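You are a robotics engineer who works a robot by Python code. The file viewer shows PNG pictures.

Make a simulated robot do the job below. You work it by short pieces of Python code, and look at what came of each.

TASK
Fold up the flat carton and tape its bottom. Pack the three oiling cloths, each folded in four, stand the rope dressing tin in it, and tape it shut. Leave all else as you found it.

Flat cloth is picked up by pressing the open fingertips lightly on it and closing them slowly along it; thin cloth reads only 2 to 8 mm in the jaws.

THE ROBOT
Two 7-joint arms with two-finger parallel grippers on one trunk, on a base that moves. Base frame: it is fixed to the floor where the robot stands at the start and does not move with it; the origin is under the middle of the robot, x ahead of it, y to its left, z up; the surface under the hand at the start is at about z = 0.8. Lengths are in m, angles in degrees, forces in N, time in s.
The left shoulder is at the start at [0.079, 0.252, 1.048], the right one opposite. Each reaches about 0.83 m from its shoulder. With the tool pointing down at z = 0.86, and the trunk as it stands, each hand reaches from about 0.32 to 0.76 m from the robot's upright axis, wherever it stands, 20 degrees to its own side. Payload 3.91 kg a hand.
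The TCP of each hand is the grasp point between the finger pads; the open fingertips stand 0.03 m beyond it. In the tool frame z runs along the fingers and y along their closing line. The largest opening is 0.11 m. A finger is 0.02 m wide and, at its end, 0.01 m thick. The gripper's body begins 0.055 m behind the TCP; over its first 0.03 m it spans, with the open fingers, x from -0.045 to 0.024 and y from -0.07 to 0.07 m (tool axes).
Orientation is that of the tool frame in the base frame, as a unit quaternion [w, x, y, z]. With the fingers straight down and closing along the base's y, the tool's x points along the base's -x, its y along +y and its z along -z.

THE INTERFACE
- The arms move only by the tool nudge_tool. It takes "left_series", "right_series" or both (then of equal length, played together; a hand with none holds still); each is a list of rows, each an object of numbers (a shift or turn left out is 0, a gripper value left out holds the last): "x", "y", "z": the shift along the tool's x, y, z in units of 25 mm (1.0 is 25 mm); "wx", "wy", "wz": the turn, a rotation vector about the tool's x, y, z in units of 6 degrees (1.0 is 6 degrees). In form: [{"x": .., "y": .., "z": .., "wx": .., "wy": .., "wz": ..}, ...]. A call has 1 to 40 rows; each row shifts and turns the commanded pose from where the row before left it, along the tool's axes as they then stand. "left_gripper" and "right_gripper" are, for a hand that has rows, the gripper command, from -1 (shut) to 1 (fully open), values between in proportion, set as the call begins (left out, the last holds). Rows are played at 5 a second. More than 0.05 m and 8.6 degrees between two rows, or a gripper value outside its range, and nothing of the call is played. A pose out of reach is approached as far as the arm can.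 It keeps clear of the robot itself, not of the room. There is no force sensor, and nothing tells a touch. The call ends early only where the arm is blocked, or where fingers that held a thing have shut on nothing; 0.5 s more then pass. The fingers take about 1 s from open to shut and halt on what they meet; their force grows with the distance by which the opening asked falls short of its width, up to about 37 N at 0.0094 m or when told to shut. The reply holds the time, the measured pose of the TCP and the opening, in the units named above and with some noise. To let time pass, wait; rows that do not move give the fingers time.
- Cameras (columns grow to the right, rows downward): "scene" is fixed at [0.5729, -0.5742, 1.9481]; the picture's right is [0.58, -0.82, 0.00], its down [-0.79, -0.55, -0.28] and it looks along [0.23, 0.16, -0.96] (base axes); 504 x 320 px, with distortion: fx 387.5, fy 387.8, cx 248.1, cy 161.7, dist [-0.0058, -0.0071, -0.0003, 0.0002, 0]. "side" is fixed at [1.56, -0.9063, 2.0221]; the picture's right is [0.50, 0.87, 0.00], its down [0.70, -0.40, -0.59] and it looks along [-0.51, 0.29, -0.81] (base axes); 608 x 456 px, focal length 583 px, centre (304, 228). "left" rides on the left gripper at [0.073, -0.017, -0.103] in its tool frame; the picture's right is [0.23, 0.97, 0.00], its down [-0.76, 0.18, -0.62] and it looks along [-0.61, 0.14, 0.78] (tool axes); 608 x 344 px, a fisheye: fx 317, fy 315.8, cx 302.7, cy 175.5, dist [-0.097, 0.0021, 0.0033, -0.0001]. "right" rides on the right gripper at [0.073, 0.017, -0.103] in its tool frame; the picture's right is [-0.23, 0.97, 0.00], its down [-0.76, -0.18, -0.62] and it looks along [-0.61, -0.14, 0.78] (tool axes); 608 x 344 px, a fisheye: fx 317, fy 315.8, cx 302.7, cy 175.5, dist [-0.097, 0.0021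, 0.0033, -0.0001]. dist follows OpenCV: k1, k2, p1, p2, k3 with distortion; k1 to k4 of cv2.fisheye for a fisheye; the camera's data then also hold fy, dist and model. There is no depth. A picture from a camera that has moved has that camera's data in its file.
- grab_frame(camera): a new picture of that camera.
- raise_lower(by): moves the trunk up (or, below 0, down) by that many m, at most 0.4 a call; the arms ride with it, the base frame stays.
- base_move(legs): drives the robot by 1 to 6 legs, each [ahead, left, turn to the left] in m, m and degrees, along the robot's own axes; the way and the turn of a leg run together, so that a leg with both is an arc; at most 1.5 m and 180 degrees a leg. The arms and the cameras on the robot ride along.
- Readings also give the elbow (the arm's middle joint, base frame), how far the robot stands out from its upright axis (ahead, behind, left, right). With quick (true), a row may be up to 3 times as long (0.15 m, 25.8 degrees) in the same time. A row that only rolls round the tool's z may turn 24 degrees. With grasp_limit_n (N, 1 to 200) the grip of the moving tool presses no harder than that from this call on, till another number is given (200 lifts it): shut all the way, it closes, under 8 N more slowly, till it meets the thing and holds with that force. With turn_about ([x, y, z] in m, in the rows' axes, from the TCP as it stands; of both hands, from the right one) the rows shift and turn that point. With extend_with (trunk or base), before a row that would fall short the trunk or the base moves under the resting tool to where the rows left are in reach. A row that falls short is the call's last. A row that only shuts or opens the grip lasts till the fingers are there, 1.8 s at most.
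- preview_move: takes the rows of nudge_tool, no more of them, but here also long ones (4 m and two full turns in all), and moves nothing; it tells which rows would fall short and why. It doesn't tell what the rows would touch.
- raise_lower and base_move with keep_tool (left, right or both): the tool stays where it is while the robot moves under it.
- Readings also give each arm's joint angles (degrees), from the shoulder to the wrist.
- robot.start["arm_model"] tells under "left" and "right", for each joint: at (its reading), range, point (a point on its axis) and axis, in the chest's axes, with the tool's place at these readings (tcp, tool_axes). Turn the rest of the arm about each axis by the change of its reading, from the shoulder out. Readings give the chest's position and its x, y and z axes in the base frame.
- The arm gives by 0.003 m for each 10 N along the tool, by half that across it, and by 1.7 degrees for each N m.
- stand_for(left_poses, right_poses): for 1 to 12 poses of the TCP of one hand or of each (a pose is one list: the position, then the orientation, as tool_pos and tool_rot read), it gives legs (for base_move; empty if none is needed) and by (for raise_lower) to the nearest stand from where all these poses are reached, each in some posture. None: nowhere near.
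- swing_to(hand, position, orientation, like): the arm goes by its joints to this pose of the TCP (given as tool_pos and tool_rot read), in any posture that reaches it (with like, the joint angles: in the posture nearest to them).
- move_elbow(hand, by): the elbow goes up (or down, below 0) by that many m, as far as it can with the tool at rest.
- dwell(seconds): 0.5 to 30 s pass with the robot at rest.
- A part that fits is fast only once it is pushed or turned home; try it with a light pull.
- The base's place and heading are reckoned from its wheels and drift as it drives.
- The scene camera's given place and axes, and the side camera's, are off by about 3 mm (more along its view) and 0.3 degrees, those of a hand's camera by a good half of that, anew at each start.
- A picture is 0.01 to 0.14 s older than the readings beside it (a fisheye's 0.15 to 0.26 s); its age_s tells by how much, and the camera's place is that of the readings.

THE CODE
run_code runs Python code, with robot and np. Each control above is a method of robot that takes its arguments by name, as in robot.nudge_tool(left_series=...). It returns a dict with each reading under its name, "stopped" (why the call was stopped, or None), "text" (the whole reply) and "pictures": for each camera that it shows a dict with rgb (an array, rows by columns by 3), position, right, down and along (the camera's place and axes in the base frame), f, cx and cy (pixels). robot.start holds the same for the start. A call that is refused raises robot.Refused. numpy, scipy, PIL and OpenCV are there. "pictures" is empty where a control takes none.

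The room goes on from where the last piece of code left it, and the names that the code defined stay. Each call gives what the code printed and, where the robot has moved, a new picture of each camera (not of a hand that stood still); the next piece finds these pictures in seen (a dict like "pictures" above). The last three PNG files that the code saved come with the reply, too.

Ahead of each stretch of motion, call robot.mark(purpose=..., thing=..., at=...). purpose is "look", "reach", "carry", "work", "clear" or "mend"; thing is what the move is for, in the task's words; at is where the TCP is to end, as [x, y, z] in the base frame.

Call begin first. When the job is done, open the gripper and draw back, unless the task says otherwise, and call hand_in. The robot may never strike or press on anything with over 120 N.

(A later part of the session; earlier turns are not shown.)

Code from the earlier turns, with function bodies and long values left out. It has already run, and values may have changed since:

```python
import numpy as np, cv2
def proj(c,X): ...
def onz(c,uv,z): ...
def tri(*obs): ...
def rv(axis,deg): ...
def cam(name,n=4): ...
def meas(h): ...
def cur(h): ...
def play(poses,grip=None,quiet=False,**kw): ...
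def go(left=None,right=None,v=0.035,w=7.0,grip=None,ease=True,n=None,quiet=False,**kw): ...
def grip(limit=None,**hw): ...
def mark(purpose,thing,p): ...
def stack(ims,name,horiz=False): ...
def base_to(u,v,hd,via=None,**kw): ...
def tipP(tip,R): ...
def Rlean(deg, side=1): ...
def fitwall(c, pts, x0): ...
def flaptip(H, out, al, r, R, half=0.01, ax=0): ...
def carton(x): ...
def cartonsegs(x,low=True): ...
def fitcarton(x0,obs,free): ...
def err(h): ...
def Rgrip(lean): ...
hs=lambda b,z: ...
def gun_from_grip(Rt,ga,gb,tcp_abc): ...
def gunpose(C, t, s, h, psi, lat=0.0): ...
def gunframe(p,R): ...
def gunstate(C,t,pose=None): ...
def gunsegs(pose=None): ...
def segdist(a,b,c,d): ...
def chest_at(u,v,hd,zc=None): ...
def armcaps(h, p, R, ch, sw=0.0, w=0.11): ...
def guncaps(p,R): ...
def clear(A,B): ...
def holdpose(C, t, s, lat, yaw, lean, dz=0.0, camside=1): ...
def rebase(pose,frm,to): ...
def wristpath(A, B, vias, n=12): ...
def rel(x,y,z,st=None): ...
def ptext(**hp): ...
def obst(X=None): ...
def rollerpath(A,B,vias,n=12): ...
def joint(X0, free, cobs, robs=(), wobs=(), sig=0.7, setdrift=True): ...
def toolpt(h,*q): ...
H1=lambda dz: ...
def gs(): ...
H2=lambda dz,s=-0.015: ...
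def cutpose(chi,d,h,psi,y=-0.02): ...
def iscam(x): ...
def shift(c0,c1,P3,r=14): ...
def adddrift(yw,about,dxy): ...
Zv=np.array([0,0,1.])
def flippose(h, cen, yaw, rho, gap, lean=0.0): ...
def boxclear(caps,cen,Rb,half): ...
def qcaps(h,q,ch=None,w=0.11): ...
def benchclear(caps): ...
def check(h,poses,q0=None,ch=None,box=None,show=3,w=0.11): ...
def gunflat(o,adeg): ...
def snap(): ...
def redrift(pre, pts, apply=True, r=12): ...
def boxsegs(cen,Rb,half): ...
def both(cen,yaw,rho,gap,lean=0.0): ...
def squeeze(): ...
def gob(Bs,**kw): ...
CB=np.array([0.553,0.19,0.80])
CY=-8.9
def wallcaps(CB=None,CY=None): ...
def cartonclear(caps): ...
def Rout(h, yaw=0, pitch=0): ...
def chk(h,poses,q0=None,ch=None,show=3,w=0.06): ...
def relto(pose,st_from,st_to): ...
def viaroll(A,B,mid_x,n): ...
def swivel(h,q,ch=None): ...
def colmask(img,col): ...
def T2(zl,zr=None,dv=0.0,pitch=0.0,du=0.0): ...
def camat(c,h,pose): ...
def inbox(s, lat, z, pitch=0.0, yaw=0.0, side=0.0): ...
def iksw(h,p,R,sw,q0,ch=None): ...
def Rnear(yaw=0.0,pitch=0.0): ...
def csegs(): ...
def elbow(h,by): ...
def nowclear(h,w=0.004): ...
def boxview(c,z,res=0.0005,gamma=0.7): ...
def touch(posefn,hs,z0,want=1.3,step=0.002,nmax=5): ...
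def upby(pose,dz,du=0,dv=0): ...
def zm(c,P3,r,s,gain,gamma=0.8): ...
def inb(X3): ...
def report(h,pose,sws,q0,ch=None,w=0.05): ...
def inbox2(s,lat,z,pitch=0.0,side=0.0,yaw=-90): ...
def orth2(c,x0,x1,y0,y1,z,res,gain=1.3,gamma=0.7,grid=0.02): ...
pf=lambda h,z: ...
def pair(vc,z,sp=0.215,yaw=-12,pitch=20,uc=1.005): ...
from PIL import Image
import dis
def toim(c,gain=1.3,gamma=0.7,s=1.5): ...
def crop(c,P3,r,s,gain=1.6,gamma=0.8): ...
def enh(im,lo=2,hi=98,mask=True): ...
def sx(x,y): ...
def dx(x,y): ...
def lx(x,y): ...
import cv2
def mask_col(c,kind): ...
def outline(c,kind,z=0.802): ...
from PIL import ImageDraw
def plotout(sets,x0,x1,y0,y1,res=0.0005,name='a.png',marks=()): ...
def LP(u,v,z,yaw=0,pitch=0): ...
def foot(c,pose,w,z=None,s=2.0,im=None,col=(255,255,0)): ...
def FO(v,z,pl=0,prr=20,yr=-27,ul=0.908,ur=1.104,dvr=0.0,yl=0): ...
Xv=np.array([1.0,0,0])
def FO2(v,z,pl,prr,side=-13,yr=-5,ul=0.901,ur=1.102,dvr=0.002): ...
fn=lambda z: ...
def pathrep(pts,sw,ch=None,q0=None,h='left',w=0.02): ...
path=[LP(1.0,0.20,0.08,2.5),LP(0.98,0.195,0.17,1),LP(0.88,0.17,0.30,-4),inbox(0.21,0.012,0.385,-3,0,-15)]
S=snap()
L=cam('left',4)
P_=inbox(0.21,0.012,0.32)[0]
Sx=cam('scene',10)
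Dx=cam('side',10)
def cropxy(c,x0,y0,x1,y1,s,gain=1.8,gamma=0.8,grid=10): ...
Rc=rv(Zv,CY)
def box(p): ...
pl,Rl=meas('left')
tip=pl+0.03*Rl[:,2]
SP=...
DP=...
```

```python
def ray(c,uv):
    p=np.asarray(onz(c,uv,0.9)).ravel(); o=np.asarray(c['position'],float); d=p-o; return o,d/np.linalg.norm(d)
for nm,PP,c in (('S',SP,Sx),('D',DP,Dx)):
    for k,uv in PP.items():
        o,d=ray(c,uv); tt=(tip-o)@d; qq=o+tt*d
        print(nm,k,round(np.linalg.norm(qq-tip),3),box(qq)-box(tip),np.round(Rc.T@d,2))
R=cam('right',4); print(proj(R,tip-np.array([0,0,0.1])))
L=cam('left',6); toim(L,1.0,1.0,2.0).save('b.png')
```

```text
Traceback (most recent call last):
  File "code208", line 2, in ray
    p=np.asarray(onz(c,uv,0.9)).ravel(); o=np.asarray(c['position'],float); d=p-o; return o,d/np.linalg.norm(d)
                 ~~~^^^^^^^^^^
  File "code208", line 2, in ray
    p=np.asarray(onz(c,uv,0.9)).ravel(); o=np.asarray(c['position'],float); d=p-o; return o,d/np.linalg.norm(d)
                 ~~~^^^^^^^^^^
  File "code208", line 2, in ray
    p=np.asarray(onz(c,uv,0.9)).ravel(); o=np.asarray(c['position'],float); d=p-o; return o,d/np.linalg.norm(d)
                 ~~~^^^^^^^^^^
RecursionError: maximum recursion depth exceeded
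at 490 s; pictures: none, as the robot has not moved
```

```python
dis.dis(onz); 
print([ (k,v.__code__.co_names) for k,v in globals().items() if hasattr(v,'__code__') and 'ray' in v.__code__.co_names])
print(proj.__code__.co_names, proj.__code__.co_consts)
print({k:(v if k!='rgb' else None) for k,v in L.items()})
print({k:(v if k!='rgb' else None) for k,v in Dx.items()})
dis.dis(tri)
```

```text
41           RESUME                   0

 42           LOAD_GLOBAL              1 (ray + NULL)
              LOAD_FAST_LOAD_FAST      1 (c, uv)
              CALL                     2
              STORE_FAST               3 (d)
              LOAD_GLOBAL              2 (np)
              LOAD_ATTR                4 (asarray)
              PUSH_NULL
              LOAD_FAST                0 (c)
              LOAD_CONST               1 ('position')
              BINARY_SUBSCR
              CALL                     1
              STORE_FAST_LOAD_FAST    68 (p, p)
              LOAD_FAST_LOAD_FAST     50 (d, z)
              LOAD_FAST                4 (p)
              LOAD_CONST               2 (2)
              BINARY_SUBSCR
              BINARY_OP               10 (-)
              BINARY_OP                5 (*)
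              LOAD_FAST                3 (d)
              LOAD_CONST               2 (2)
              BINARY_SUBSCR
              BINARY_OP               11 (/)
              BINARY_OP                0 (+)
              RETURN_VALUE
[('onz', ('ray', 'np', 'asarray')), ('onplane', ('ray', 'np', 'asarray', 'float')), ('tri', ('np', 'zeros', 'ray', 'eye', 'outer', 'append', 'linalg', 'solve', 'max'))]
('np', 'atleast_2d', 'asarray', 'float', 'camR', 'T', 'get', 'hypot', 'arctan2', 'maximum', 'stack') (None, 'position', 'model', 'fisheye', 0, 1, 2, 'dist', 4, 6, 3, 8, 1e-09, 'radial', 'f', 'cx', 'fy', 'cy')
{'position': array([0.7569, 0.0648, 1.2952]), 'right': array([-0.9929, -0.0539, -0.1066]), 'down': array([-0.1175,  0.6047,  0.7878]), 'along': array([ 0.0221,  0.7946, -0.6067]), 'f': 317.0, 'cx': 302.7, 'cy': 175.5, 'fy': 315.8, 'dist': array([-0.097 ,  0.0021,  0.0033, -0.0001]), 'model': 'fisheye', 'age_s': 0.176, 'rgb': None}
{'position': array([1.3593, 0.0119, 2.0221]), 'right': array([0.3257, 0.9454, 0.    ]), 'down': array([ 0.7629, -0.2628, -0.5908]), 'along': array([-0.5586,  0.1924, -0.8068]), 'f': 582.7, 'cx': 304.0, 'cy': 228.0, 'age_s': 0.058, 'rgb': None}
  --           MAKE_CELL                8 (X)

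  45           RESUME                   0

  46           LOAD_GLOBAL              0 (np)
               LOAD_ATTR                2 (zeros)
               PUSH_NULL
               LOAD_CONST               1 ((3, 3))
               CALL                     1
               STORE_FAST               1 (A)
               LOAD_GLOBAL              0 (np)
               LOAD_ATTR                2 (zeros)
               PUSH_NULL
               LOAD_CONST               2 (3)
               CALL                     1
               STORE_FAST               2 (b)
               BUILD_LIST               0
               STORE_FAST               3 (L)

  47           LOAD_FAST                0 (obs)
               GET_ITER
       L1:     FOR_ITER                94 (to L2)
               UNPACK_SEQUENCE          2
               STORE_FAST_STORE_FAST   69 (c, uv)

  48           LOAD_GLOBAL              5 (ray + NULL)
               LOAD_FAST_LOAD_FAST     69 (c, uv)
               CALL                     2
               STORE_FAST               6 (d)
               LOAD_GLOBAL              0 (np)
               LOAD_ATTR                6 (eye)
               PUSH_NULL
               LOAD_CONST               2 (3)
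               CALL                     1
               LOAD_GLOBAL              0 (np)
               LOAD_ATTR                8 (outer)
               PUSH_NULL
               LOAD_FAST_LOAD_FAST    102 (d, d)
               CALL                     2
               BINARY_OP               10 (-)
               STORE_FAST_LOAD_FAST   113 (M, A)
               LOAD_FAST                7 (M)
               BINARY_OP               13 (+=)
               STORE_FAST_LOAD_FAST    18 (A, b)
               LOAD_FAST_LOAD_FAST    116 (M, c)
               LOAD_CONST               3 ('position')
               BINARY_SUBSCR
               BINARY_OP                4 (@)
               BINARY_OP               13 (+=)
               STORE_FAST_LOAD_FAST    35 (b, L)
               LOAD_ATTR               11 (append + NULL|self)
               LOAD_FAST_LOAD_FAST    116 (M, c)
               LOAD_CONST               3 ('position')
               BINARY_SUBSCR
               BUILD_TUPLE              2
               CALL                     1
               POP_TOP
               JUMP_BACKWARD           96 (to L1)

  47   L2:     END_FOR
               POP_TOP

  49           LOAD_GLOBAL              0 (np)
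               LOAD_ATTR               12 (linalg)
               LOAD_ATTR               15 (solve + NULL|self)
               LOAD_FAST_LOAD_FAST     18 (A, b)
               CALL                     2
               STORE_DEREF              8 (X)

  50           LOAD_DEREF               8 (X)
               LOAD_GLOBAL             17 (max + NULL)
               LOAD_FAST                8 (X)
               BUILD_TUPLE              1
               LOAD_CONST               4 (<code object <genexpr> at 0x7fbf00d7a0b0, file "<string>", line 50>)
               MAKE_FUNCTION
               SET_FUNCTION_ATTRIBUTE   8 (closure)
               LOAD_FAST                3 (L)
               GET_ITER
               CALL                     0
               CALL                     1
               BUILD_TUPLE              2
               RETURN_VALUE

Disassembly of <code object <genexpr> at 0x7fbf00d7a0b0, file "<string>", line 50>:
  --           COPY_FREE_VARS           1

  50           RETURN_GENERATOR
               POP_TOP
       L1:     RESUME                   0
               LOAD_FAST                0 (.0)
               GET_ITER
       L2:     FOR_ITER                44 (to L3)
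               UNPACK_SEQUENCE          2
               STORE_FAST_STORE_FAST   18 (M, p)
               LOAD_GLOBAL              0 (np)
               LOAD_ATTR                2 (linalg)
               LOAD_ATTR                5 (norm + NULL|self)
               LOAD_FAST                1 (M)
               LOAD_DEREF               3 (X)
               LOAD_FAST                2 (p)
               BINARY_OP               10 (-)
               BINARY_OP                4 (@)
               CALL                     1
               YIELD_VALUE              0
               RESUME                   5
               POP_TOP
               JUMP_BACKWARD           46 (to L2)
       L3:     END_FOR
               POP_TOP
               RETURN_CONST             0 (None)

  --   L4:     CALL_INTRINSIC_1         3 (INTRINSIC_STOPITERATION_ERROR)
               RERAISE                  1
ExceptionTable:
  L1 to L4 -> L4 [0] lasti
at 490 s; pictures: none, as the robot has not moved
```

```python
def ray(c,uv):
    x=(uv[0]-c['cx'])/c['f']; y=(uv[1]-c['cy'])/c.get('fy',c['f'])
    if c.get('model')=='fisheye':
        k=np.asarray(c['dist']); rd=np.hypot(x,y); th=rd
        for _ in range(30):
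            f_=th*(1+k[0]*th**2+k[1]*th**4+k[2]*th**6+k[3]*th**8)-rd
            th-=f_/(1+3*k[0]*th**2+5*k[1]*th**4+7*k[2]*th**6+9*k[3]*th**8)
        s_=np.sin(th)/max(rd,1e-9); v=np.array([x*s_,y*s_,np.cos(th)])
    elif c.get('dist') is not None:
        xy=cv2.undistortPoints(np.array([[[x,y]]],float),np.eye(3),np.asarray(c['dist'],float)).ravel(); v=np.array([xy[0],xy[1],1.0])
    else: v=np.array([x,y,1.0])
    d=v[0]*np.asarray(c['right'])+v[1]*np.asarray(c['down'])+v[2]*np.asarray(c['along'])
    return d/np.linalg.norm(d)
for c in (Sx,Dx,L):
    print(proj(c,onz(c,(100,60),0.9)))
for nm,PP,c in (('S',SP,Sx),('D',DP,Dx)):
    for k,uv in PP.items():
        o=np.asarray(c['position']); d=ray(c,uv); tt=(tip-o)@d; qq=o+tt*d
        print(nm,k,round(np.linalg.norm(qq-tip),3),box(qq)-box(tip),np.round(Rc.T@d,2))
L=cam('left',6); toim(L,1.0,1.0,2.0).save('b.png')
```

```text
[[99.993 59.969]]
[[100.0171  59.9699]]
[[99.9891 59.9671]]
S a 0.086 [-0.023 -0.082 -0.012] [ 0.46  0.   -0.89]
S b 0.091 [-0.049 -0.072 -0.025] [ 0.43  0.01 -0.9 ]
S c 0.051 [ 0.006 -0.051  0.001] [ 0.49  0.04 -0.87]
S d 0.048 [0.015 0.043 0.016] [ 0.5   0.15 -0.85]
S e 0.067 [-0.031  0.058 -0.005] [ 0.45  0.16 -0.88]
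S f 0.048 [-0.042  0.011 -0.019] [ 0.44  0.11 -0.89]
S g 0.11 [-0.101 -0.005 -0.041] [ 0.37  0.09 -0.92]
S h 0.125 [-0.111 -0.032 -0.045] [ 0.36  0.06 -0.93]
S i 0.078 [-0.054 -0.049 -0.028] [ 0.43  0.04 -0.9 ]
S j 0.048 [-0.015  0.045 -0.001] [ 0.47  0.15 -0.87]
D A 0.155 [ 0.115 -0.084 -0.062] [-0.49 -0.02 -0.87]
D B 0.15 [ 0.121 -0.06  -0.066] [-0.48  0.   -0.88]
D C 0.111 [ 0.096 -0.005 -0.056] [-0.5   0.06 -0.86]
D D 0.046 [0.007 0.045 0.001] [-0.58  0.1  -0.8 ]
D E 0.079 [ 0.048  0.058 -0.023] [-0.55  0.12 -0.83]
D F 0.083 [ 0.068  0.027 -0.039] [-0.53  0.09 -0.85]
D G 0.086 [ 0.073 -0.008 -0.045] [-0.52  0.05 -0.85]
D H 0.127 [ 0.092 -0.07  -0.053] [-0.51 -0.01 -0.86]
D I 0.059 [ 0.042  0.035 -0.023] [-0.55  0.09 -0.83]
at 490 s; pictures: b.png
```

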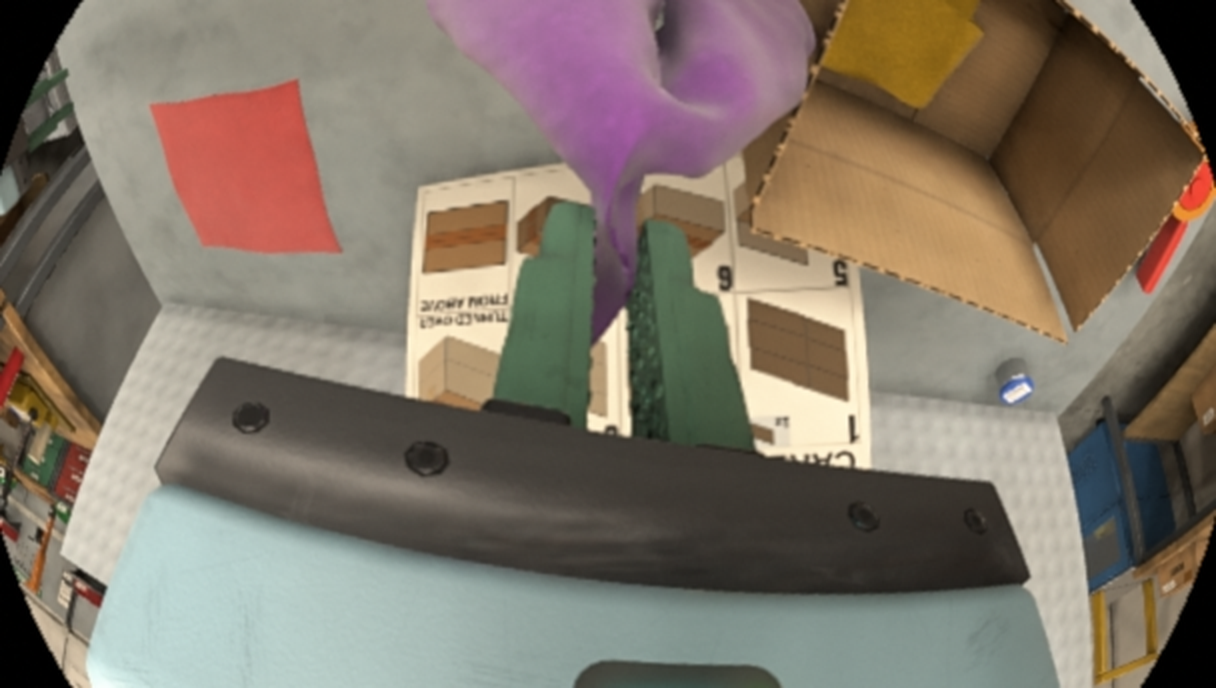

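```python
mark('mend','purple oiling cloth',LP(0.96,0.245,0.015)[0])
def LQ(u,v,z,p=0,side=0,yaw=0): return tipP(np.array([u,v,0.8+z]),rv(Xv,p)@Rnear(yaw,side))
path=[LQ(0.87,0.13,0.34,12),LQ(0.955,0.09,0.27,10),LQ(0.96,0.09,0.22,8),LQ(0.96,0.115,0.19,4),LQ(0.96,0.15,0.16,0),LQ(0.96,0.18,0.13,-2)]
check('left',path,show=1)
ok=go(left=path,v=0.025)
Sx=cam('scene',6); Dx=cam('side',6); L=cam('left',4); R=cam('right',4)
stack([crop(Sx,[0.96,0.14,0.85],70,5,2.0),crop(Dx,[0.93,0.14,0.85],80,4.5,2.0)],'a.png',True)
stack([toim(L,1.2,1.0,1.6),toim(R,1.5,1.0,1.6)],'b.png')
```

```text
l 0 [124.  47. -94. 120.  98. -89.  69.] card 0.393 bench 0.340  
l 1 [118.  34. -97. 126.  91. -83.  87.] card 0.413 bench 0.270  
l 2 [ 112.   32. -100.  125.   85.  -81.   88.] card 0.389 bench 0.220  
l 3 [ 107.   31. -101.  116.   86.  -80.   81.] card 0.353 bench 0.190  
l 4 [ 103.   27. -101.  105.   88.  -79.   72.] card 0.308 bench 0.160  
l 5 [  99.   24. -101.   94.   88.  -79.   65.] card 0.268 bench 0.130  
left p [0.9603 0.1803 0.9596] z [ 0.001 -0.033 -0.999] x [-0.005 -0.999  0.033] err mm [ 0.3 -0.8 -0.4] deg 0.3 w 0.0106 q [102.3, 23.8, -104.7, 94.7, 90.2, -75.9, 65.5] elb [0.7  0.04 1.23]
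at 496 s; pictures: scene, left, side, a.png, b.png
```

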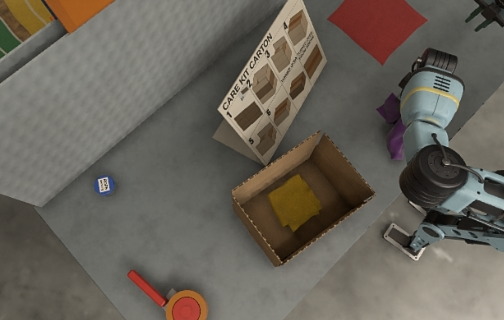

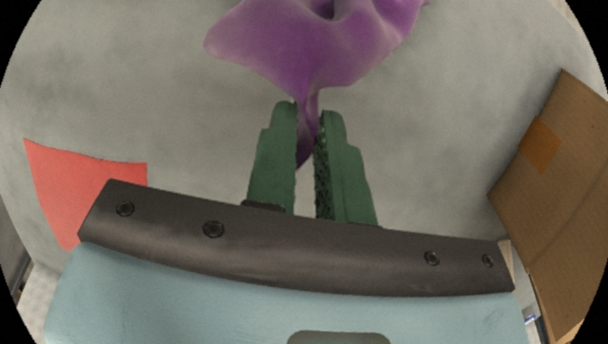

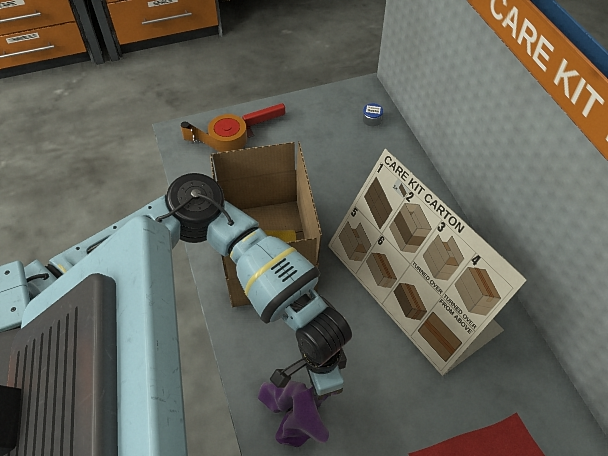

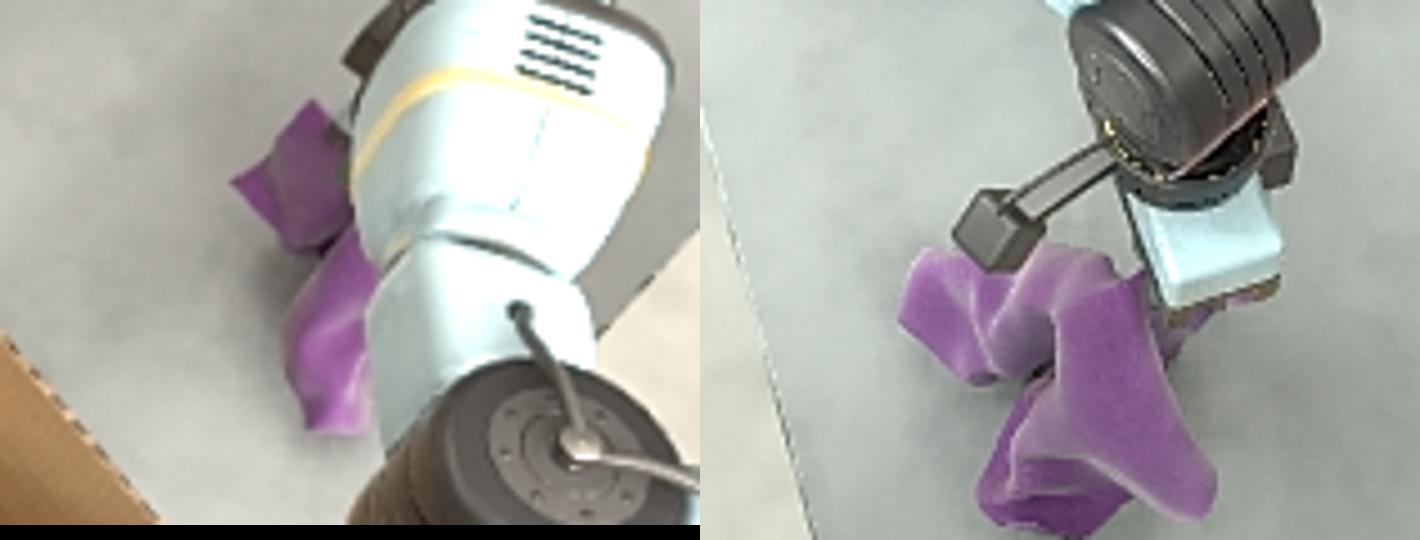

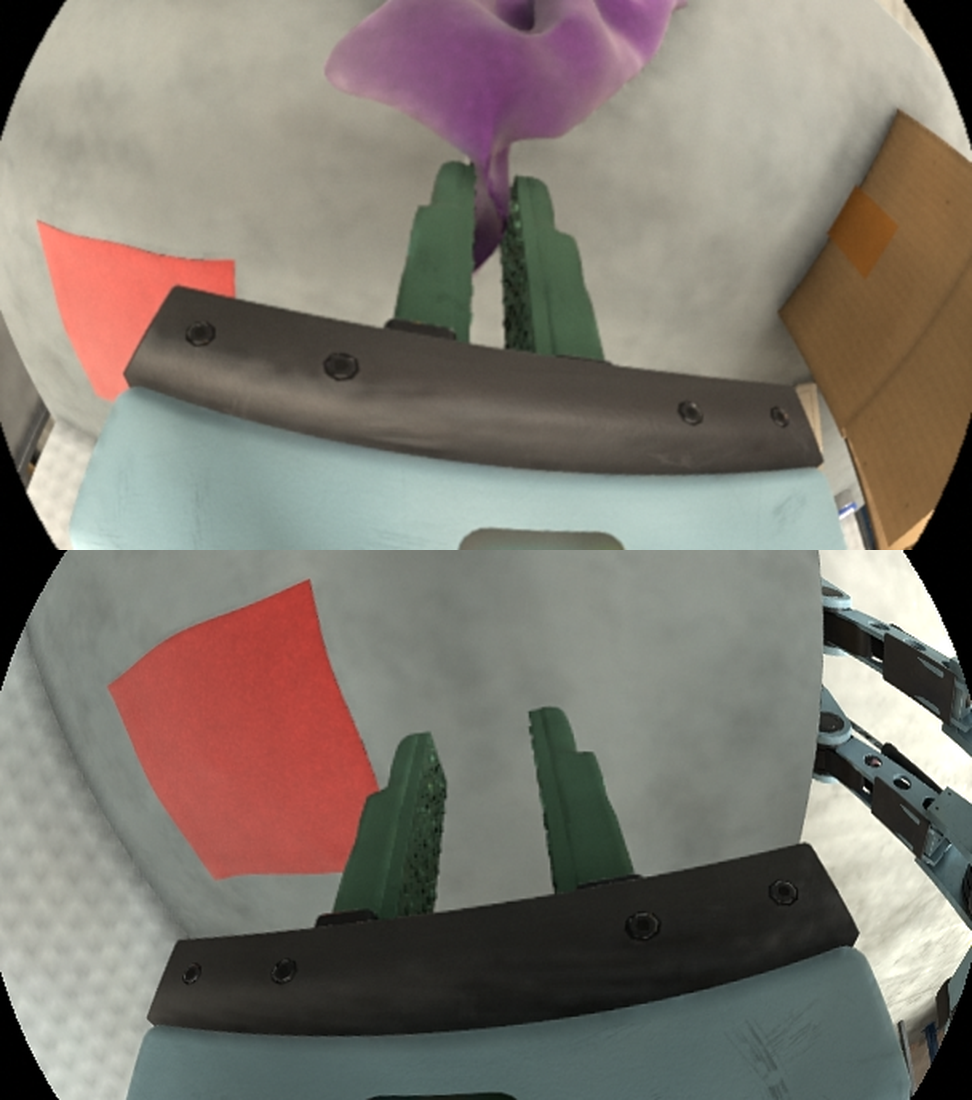

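```python
def RP(u,v,z,tilt=45,yaw=0):
    # right hand, closing along v, fingers leaning to the left by tilt
    return tipP(np.array([u,v,0.8+z]),rv(Zv,yaw)@rv(np.array([0,1.0,0]),tilt)@Rout('right',0,0))
print(RP(1.1,0.18,0.15))
pL=[LQ(0.945,0.18,0.19,0,0,-35),LQ(0.93,0.18,0.225,0,0,-80)]
pR=[RP(1.22,0.19,0.16,25,5),RP(1.09,0.20,0.165,50,10)]
check('left',pL,show=1); check('right',pR+[RP(0.98,0.19,0.125,50,10)],show=1)
mark('mend','purple oiling cloth',pR[-1][0])
ok=go(left=pL,right=pR,v=0.025,grip={'right':0.04})
Sx=cam('scene',6); Dx=cam('side',6); L=cam('left',4); R=cam('right',4)
stack([crop(Sx,[0.95,0.18,0.93],70,5,2.0),crop(Dx,[0.95,0.18,0.93],80,4.5,2.0)],'a.png',True)
stack([toim(L,1.2,1.0,1.6),toim(R,1.5,1.0,1.6)],'b.png')
```

```text
(array([1.1212, 0.18  , 0.9712]), array([[ 0.7071,  0.    , -0.7071],
       [ 0.    , -1.    ,  0.    ],
       [-0.7071,  0.    , -0.7071]]))
l 0 [ 108.   28. -102.   99.   93.  -80.   31.] card 0.268 bench 0.190  
l 1 [ 111.   30. -100.  100.   96.  -83.  -16.] card 0.270 bench 0.225  
r 0 [ 87.  52. -83. 107.  94. -67. -39.] card 0.340 bench 0.159  
r 1 [ 76.  39. -75.  95. 108. -54. -55.] card 0.264 bench 0.161  
r 2 [ 75.  23. -80.  86. 100. -48. -49.] card 0.224 bench 0.121  
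left p [0.9305 0.1798 1.0554] z [ 0.002  0.    -1.   ] x [-0.985 -0.175 -0.002] err mm [ 0.5 -0.2  0.4] deg 0.1 w 0.0023 q [110.5, 30.3, -98.8, 100.4, 95.8, -83.9, -15.8] elb [0.67 0.02 1.27]
right p [1.1113 0.2042 0.9841] z [-0.752 -0.136 -0.645] x [ 0.636  0.111 -0.764] err mm [-1.3  0.2 -0.2] deg 0.3 w 0.0399 q [77.7, 39.1, -77.4, 94.7, 109.5, -53.5, -55.1] elb [1.5  0.05 1.13]
at 503 s; pictures: scene, right, left, side, a.png, b.png
```

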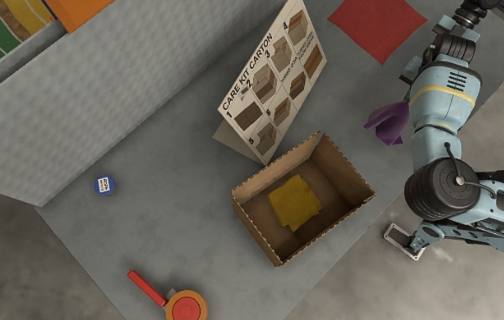

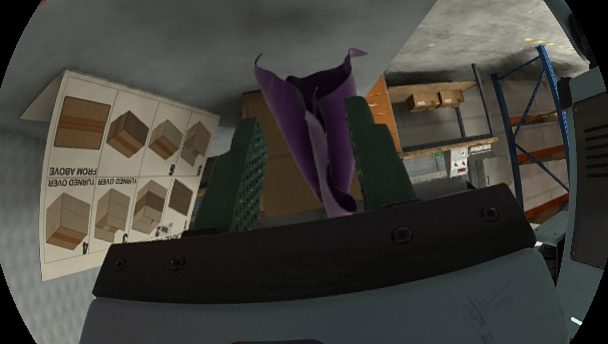

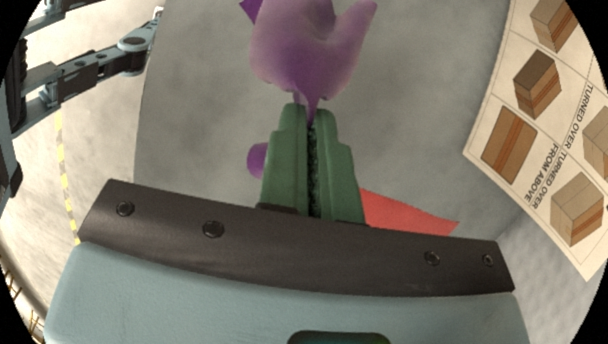

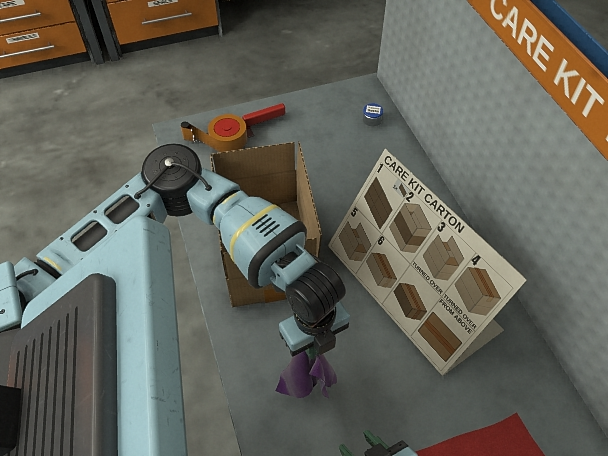

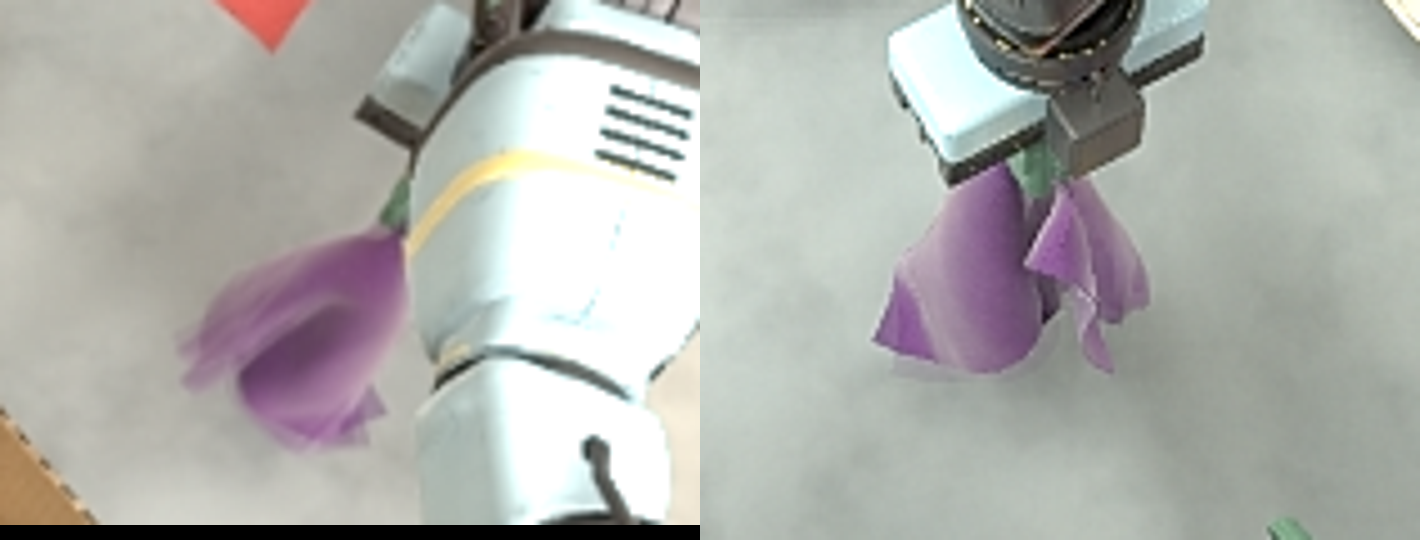

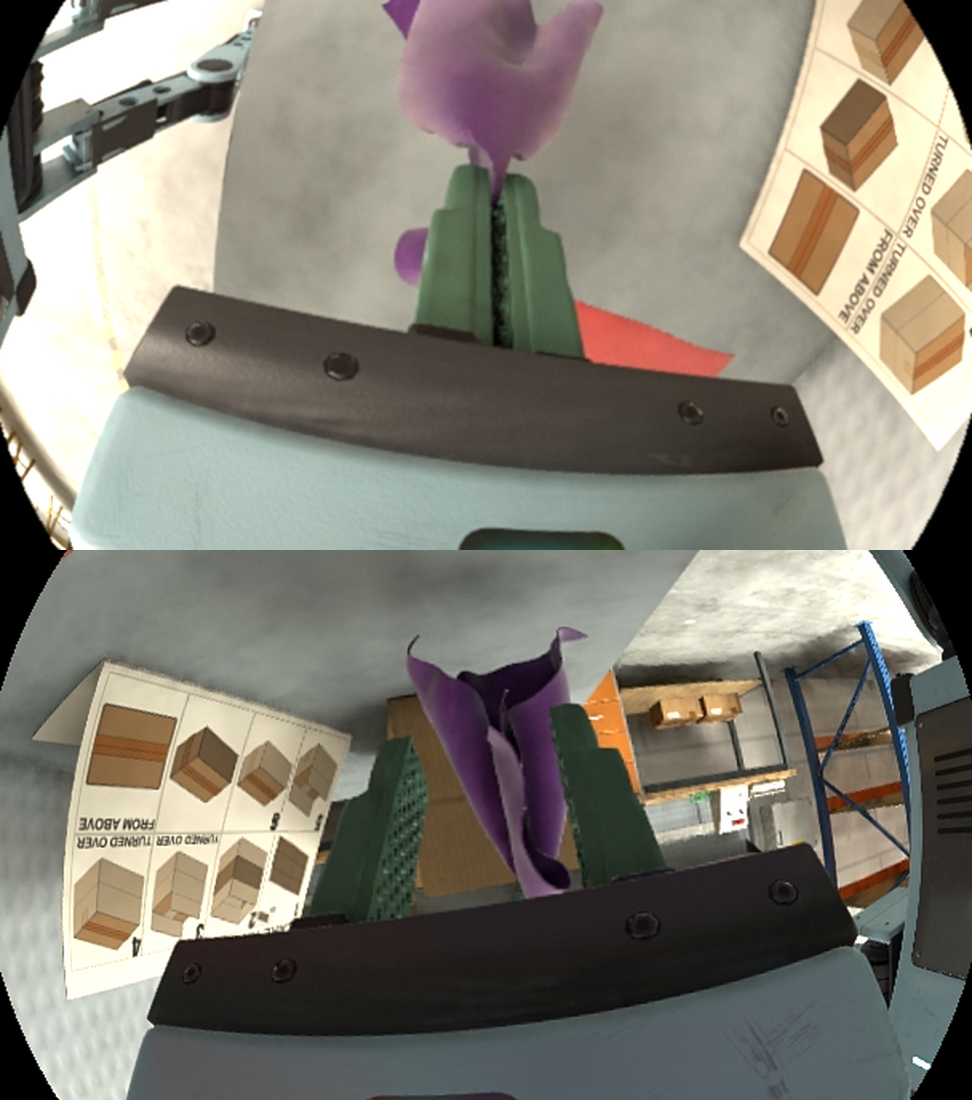

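```python
import time
time.sleep(1.5)
Sx=cam('scene',6); Dx=cam('side',6); R=cam('right',4)
stack([cropxy(Dx,265,335,350,415,9,2.0),cropxy(R,235,35,385,225,4,2.5,0.7)],'a.png',True)
cropxy(Sx,345,85,425,155,9,2.0).save('b.png')
```

```text
at 503 s; pictures: a.png, b.png
```

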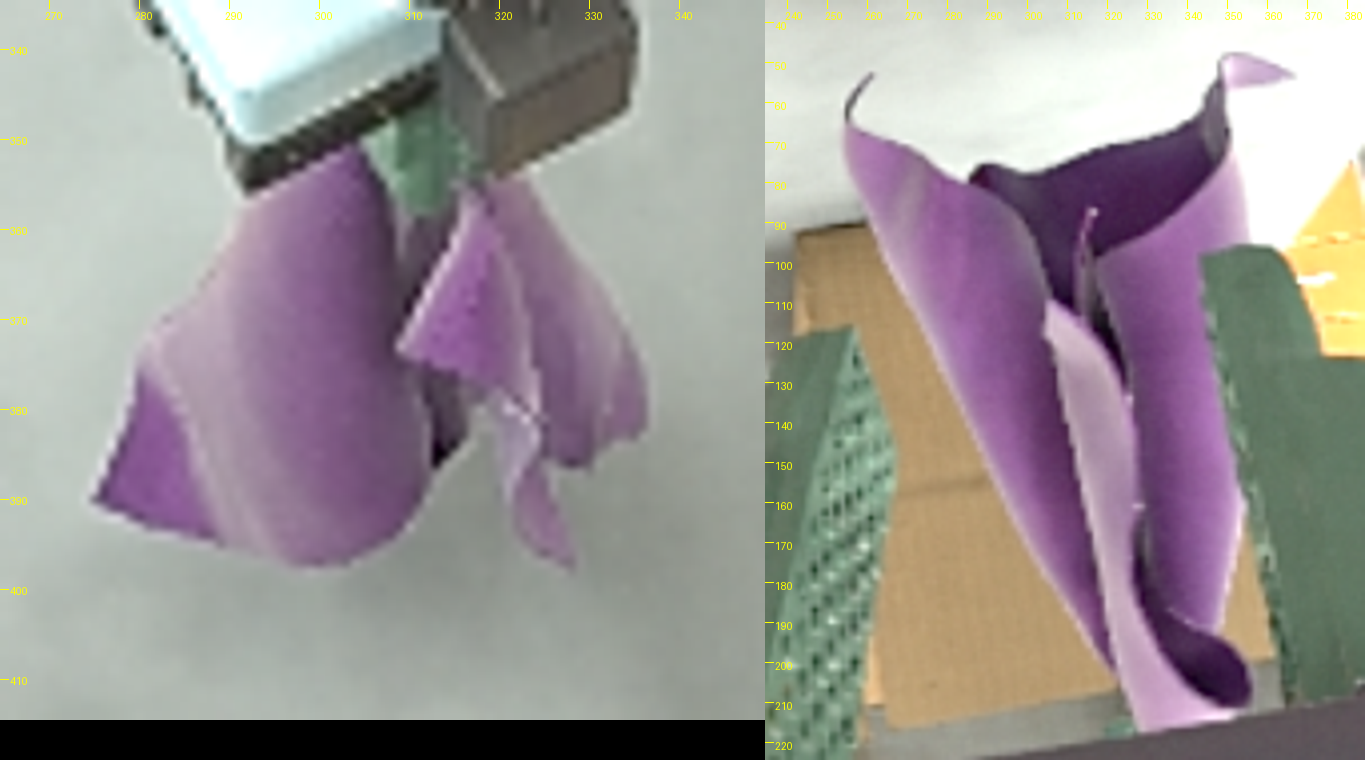

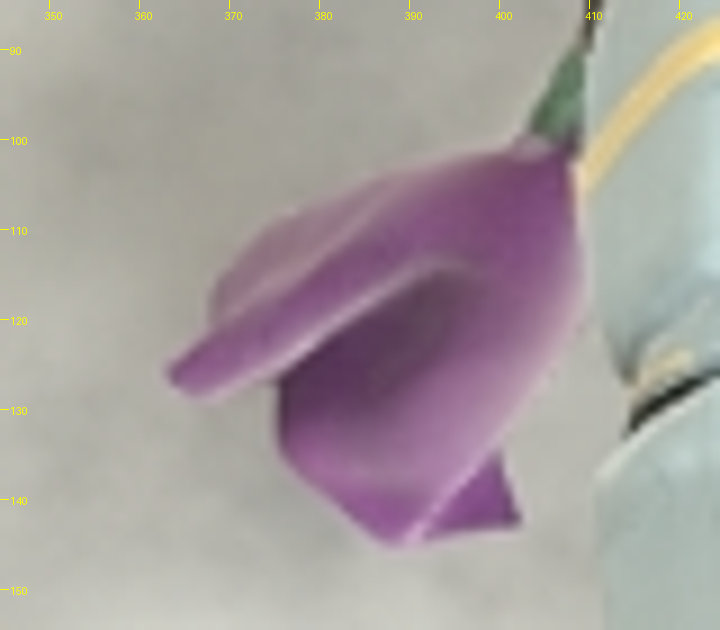

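```python
pl,Rl=meas('left'); tip=pl+0.03*Rl[:,2]; print(tip)
for nm,d_,r_ in [('E',(328,398),(304.5,110)),('E2',(328,398),(304.5,117)),('F',(313,386),(316,87)),('ridge',(308.5,373),(355,207)),('G',(275,390),(367,53)),('e-mid',(321,390),(310,150)),('k',(324,382),(327,161))]:
    print(nm,tri((Dx,d_),(R,r_)))
print(tri((Sx,(402,142)),(Dx,(275,390))))
```

```text
[0.9305 0.1798 1.0254]
E (array([1.0001, 0.1875, 0.9341]), np.float64(0.0035992623822825617))
E2 (array([1.0019, 0.1876, 0.9399]), np.float64(0.004629111691213036))
F (array([0.9575, 0.1711, 0.9028]), np.float64(0.002013357014672632))
ridge (array([0.9726, 0.1573, 1.0175]), np.float64(0.0039036136763093824))
G (array([0.923 , 0.101 , 0.8574]), np.float64(0.0025688309753747335))
e-mid (array([0.9905, 0.1821, 0.9638]), np.float64(0.009880261376914706))
k (array([0.9839, 0.1801, 0.9762]), np.float64(0.0007247485683041866))
(array([0.9216, 0.1015, 0.8497]), np.float64(0.0022040180124459586))
at 503 s; pictures: none, as the robot has not moved
```

```python
pR=[RP(1.03,0.194,0.155,60,10),RP(0.98,0.186,0.140,62,10)]
check('right',pR,show=1)
ok=go(right=pR,v=0.02)
R=cam('right',3); Dx=cam('side',4)
stack([cropxy(Dx,265,335,370,445,6,2.0),cropxy(R,205,0,405,225,3,2.5,0.7)],'a.png',True)
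```

```text
r 0 [ 70.  32. -73.  90. 112. -48. -61.] card 0.247 bench 0.140  
r 1 [ 68.  25. -73.  86. 109. -46. -61.] card 0.235 bench 0.119  
right p [1.0055 0.1908 0.954 ] z [-0.868 -0.157 -0.472] x [ 0.465  0.083 -0.882] err mm [-0.6  0.2 -0.1] deg 0.3 w 0.0399 q [70.1, 25.2, -75.8, 85.4, 112.1, -43.8, -62.0] elb [1.43 0.05 1.08]
at 505 s; pictures: scene, right, side, a.png
```

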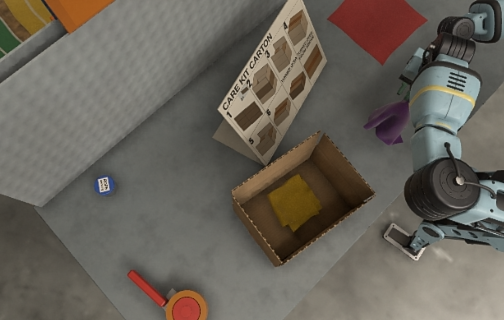

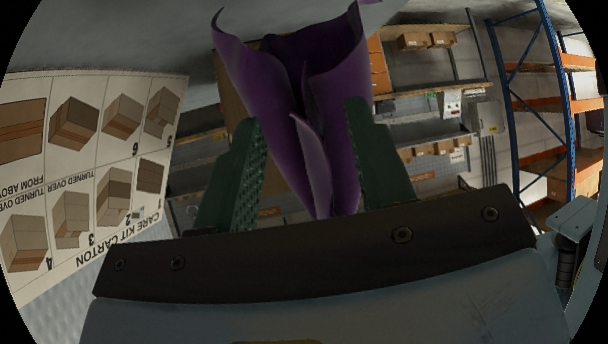

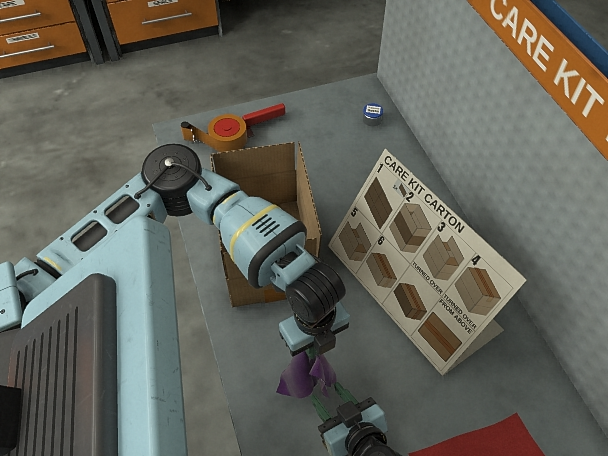

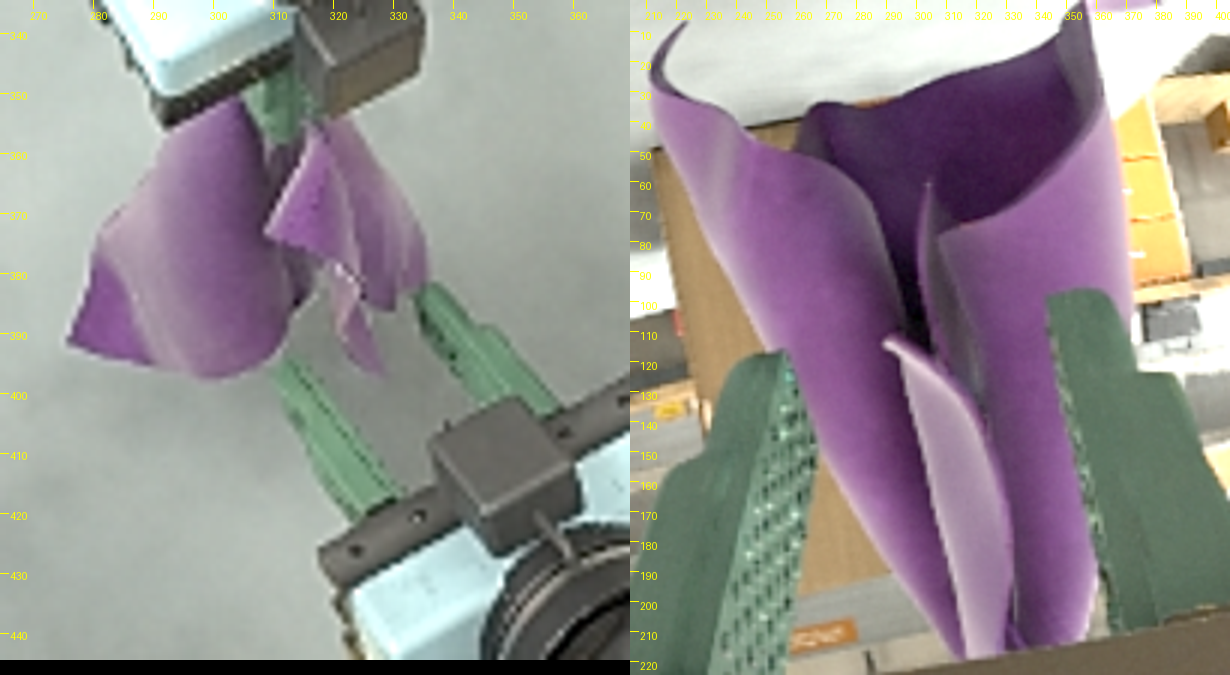

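```python
pE,e=tri((Dx,(327.5,397)),(R,(291,113))); pr,Rr=meas('right'); print(pE,e,Rr.T@(pE-pr))
pF,e=tri((Dx,(313,386)),(R,(304,60))); print(pF,e,Rr.T@(pF-pr))
print(proj(Dx,np.array([pr+Rr@np.array([0,y,0.03]) for y in (-0.025,0.025)])))
```

```text
[0.998  0.1873 0.9331] 0.0034839021182497213 [0.0147 0.0021 0.0169]
[0.9572 0.1726 0.9028] 0.003501188309281891 [0.0212 0.0093 0.0689]
[[336.485  380.1753]
 [314.0293 392.4561]]
at 505 s; pictures: none, as the robot has not moved
```

```python
pr,Rr=cur('right')
play({'right':[(pr+Rr@np.array([0.002,0.001,0.005]),Rr)]},quiet=True)
grip(200,right=0.0)
R=cam('right',3); Dx=cam('side',4)
stack([cropxy(Dx,265,335,370,445,6,2.0),cropxy(R,205,0,405,225,3,2.5,0.7)],'a.png',True)
```

```text
right p [1.0027 0.1891 0.9497] z [-0.868 -0.157 -0.472] x [ 0.465  0.083 -0.882] err mm [-0.1  0.1 -0.3] deg 0.3 w 0.0019 q [69.6, 24.8, -75.9, 85.1, 111.8, -43.5, -62.2] elb [1.43 0.05 1.07]
at 507 s; pictures: scene, right, side, a.png
```

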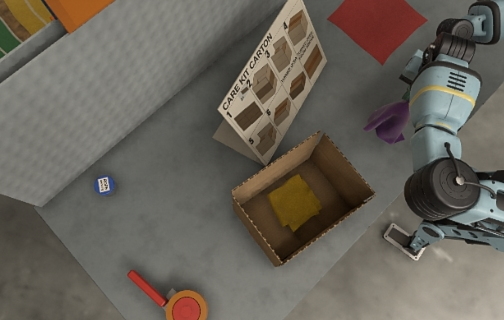

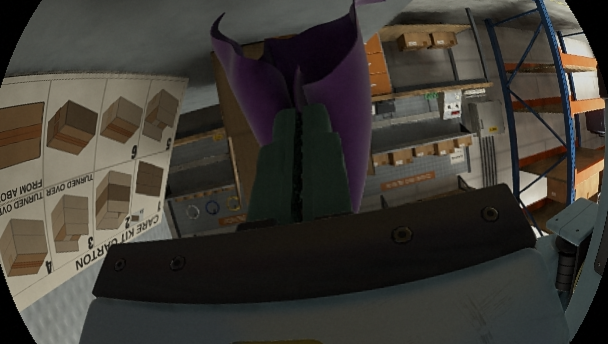

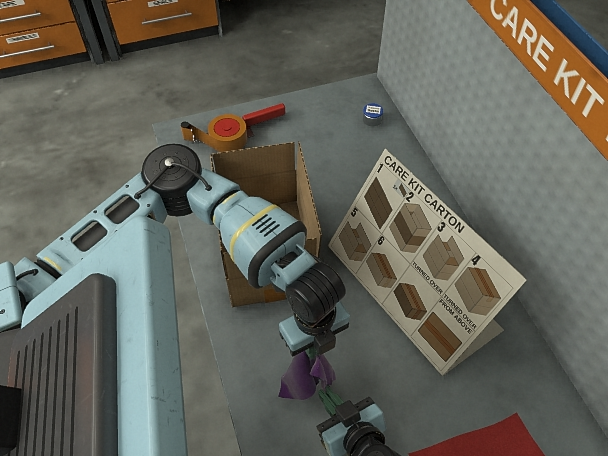

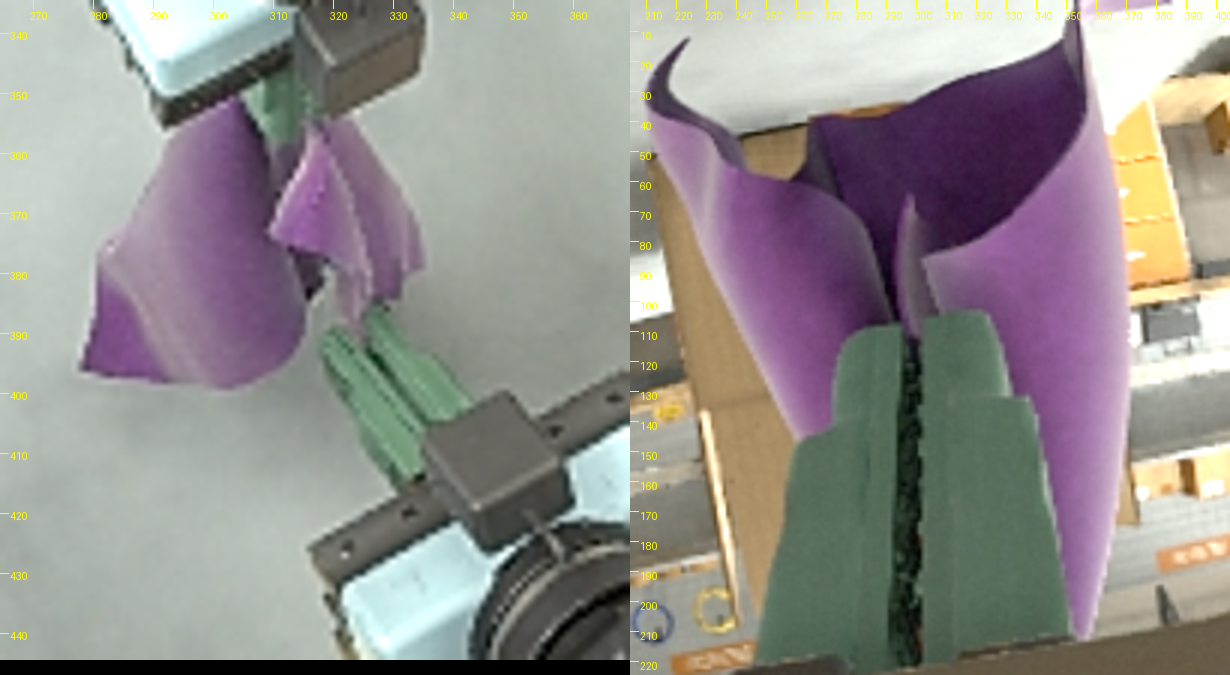

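```python
def LPt(u,v,z,tilt=45,yaw=0):
    # left hand, closing along v, fingers leaning to the right by tilt
    return tipP(np.array([u,v,0.8+z]),rv(Zv,yaw)@rv(np.array([0,1.0,0]),-tilt)@Rout('left',0,0))
pL=[LPt(0.97,0.18,0.28,5,8),LPt(1.01,0.18,0.33,12,5)]
pR=[RP(1.05,0.185,0.225,50,8),RP(1.11,0.185,0.32,30,5)]
check('left',pL,show=1); check('right',pR,show=1)
mark('mend','purple oiling cloth',pR[-1][0])
ok=go(left=pL,right=pR,v=0.03)
if ok:
    grip(200,left=0.04)
    pL=[LPt(0.975,0.18,0.325,22,3),LPt(0.93,0.175,0.25,42,0)]
    pR=[RP(1.125,0.185,0.345,15,2),RP(1.14,0.185,0.37,0,0)]
    check('left',pL,show=1); check('right',pR,show=1)
    ok=go(left=pL,right=pR,v=0.025)
time.sleep(2)
Sx=cam('scene',4); Dx=cam('side',4); L=cam('left',3); R=cam('right',3)
stack([crop(Sx,[1.1,0.18,1.0],70,5,2.0),crop(Dx,[1.08,0.18,1.0],80,4.5,2.0)],'a.png',True)
stack([toim(L,1.2,1.0,1.6),toim(R,1.5,1.0,1.6)],'b.png')
```

```text
l 0 [115.  27. -95.  99. 102. -84. -16.] card 0.307 bench 0.280  
l 1 [117.  25. -90.  96. 107. -83. -19.] card 0.342 bench 0.330  
r 0 [ 85.  37. -79. 101. 106. -51. -40.] card 0.295 bench 0.221  
r 1 [105.  39. -80. 105. 106. -73. -24.] card 0.361 bench 0.319  
left p [1.0041 0.179  1.1594] z [ 0.206  0.018 -0.978] x [-0.975 -0.08  -0.207] err mm [ 0.3 -0.5  0.1] deg 0.3 w 0.0023 q [115.7, 25.0, -88.6, 96.2, 106.1, -84.1, -18.3] elb [0.7  0.03 1.31]
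right p [1.1238 0.1863 1.1455] z [-0.495 -0.044 -0.868] x [ 0.865  0.075 -0.497] err mm [-1.1  0.  -0.5] deg 0.2 w 0.0019 q [105.4, 38.3, -81.0, 104.5, 106.6, -72.3, -23.9] elb [1.5  0.07 1.26]
left p [1.004  0.1789 1.1595] z [ 0.206  0.018 -0.978] x [-0.975 -0.08  -0.207] err mm [ 0.2 -0.6  0.2] deg 0.3 w 0.0403 q [115.7, 25.0, -88.6, 96.2, 106.0, -84.1, -18.3] elb [0.7  0.03 1.31]
l 0 [110.  36. -84. 101. 107. -79. -26.] card 0.330 bench 0.324  
l 1 [ 90.  50. -77. 103. 113. -65. -49.] card 0.286 bench 0.247  
r 0 [115.  33. -85. 101. 107. -84. -17.] card 0.380 bench 0.345  
r 1 [127.  25. -95.  95. 112. -93. -16.] card 0.399 bench 0.370  
left p [0.9096 0.1749 1.072 ] z [ 0.672 -0.001 -0.74 ] x [-0.74  -0.003 -0.672] err mm [-0.3 -0.1 -0.3] deg 0.3 w 0.0403 q [91.9, 50.4, -80.3, 103.0, 114.8, -63.1, -50.0] elb [ 0.58 -0.06  1.2 ]
right p [1.1392 0.1848 1.2005] z [ 0.006  0.002 -1.   ] x [ 1.    -0.     0.006] err mm [-0.8 -0.2  0.5] deg 0.4 w 0.0019 q [121.0, 25.2, -88.4, 94.8, 107.3, -98.2, -13.9] elb [1.43 0.08 1.34]
at 520 s; pictures: scene, right, left, side, a.png, b.png
```

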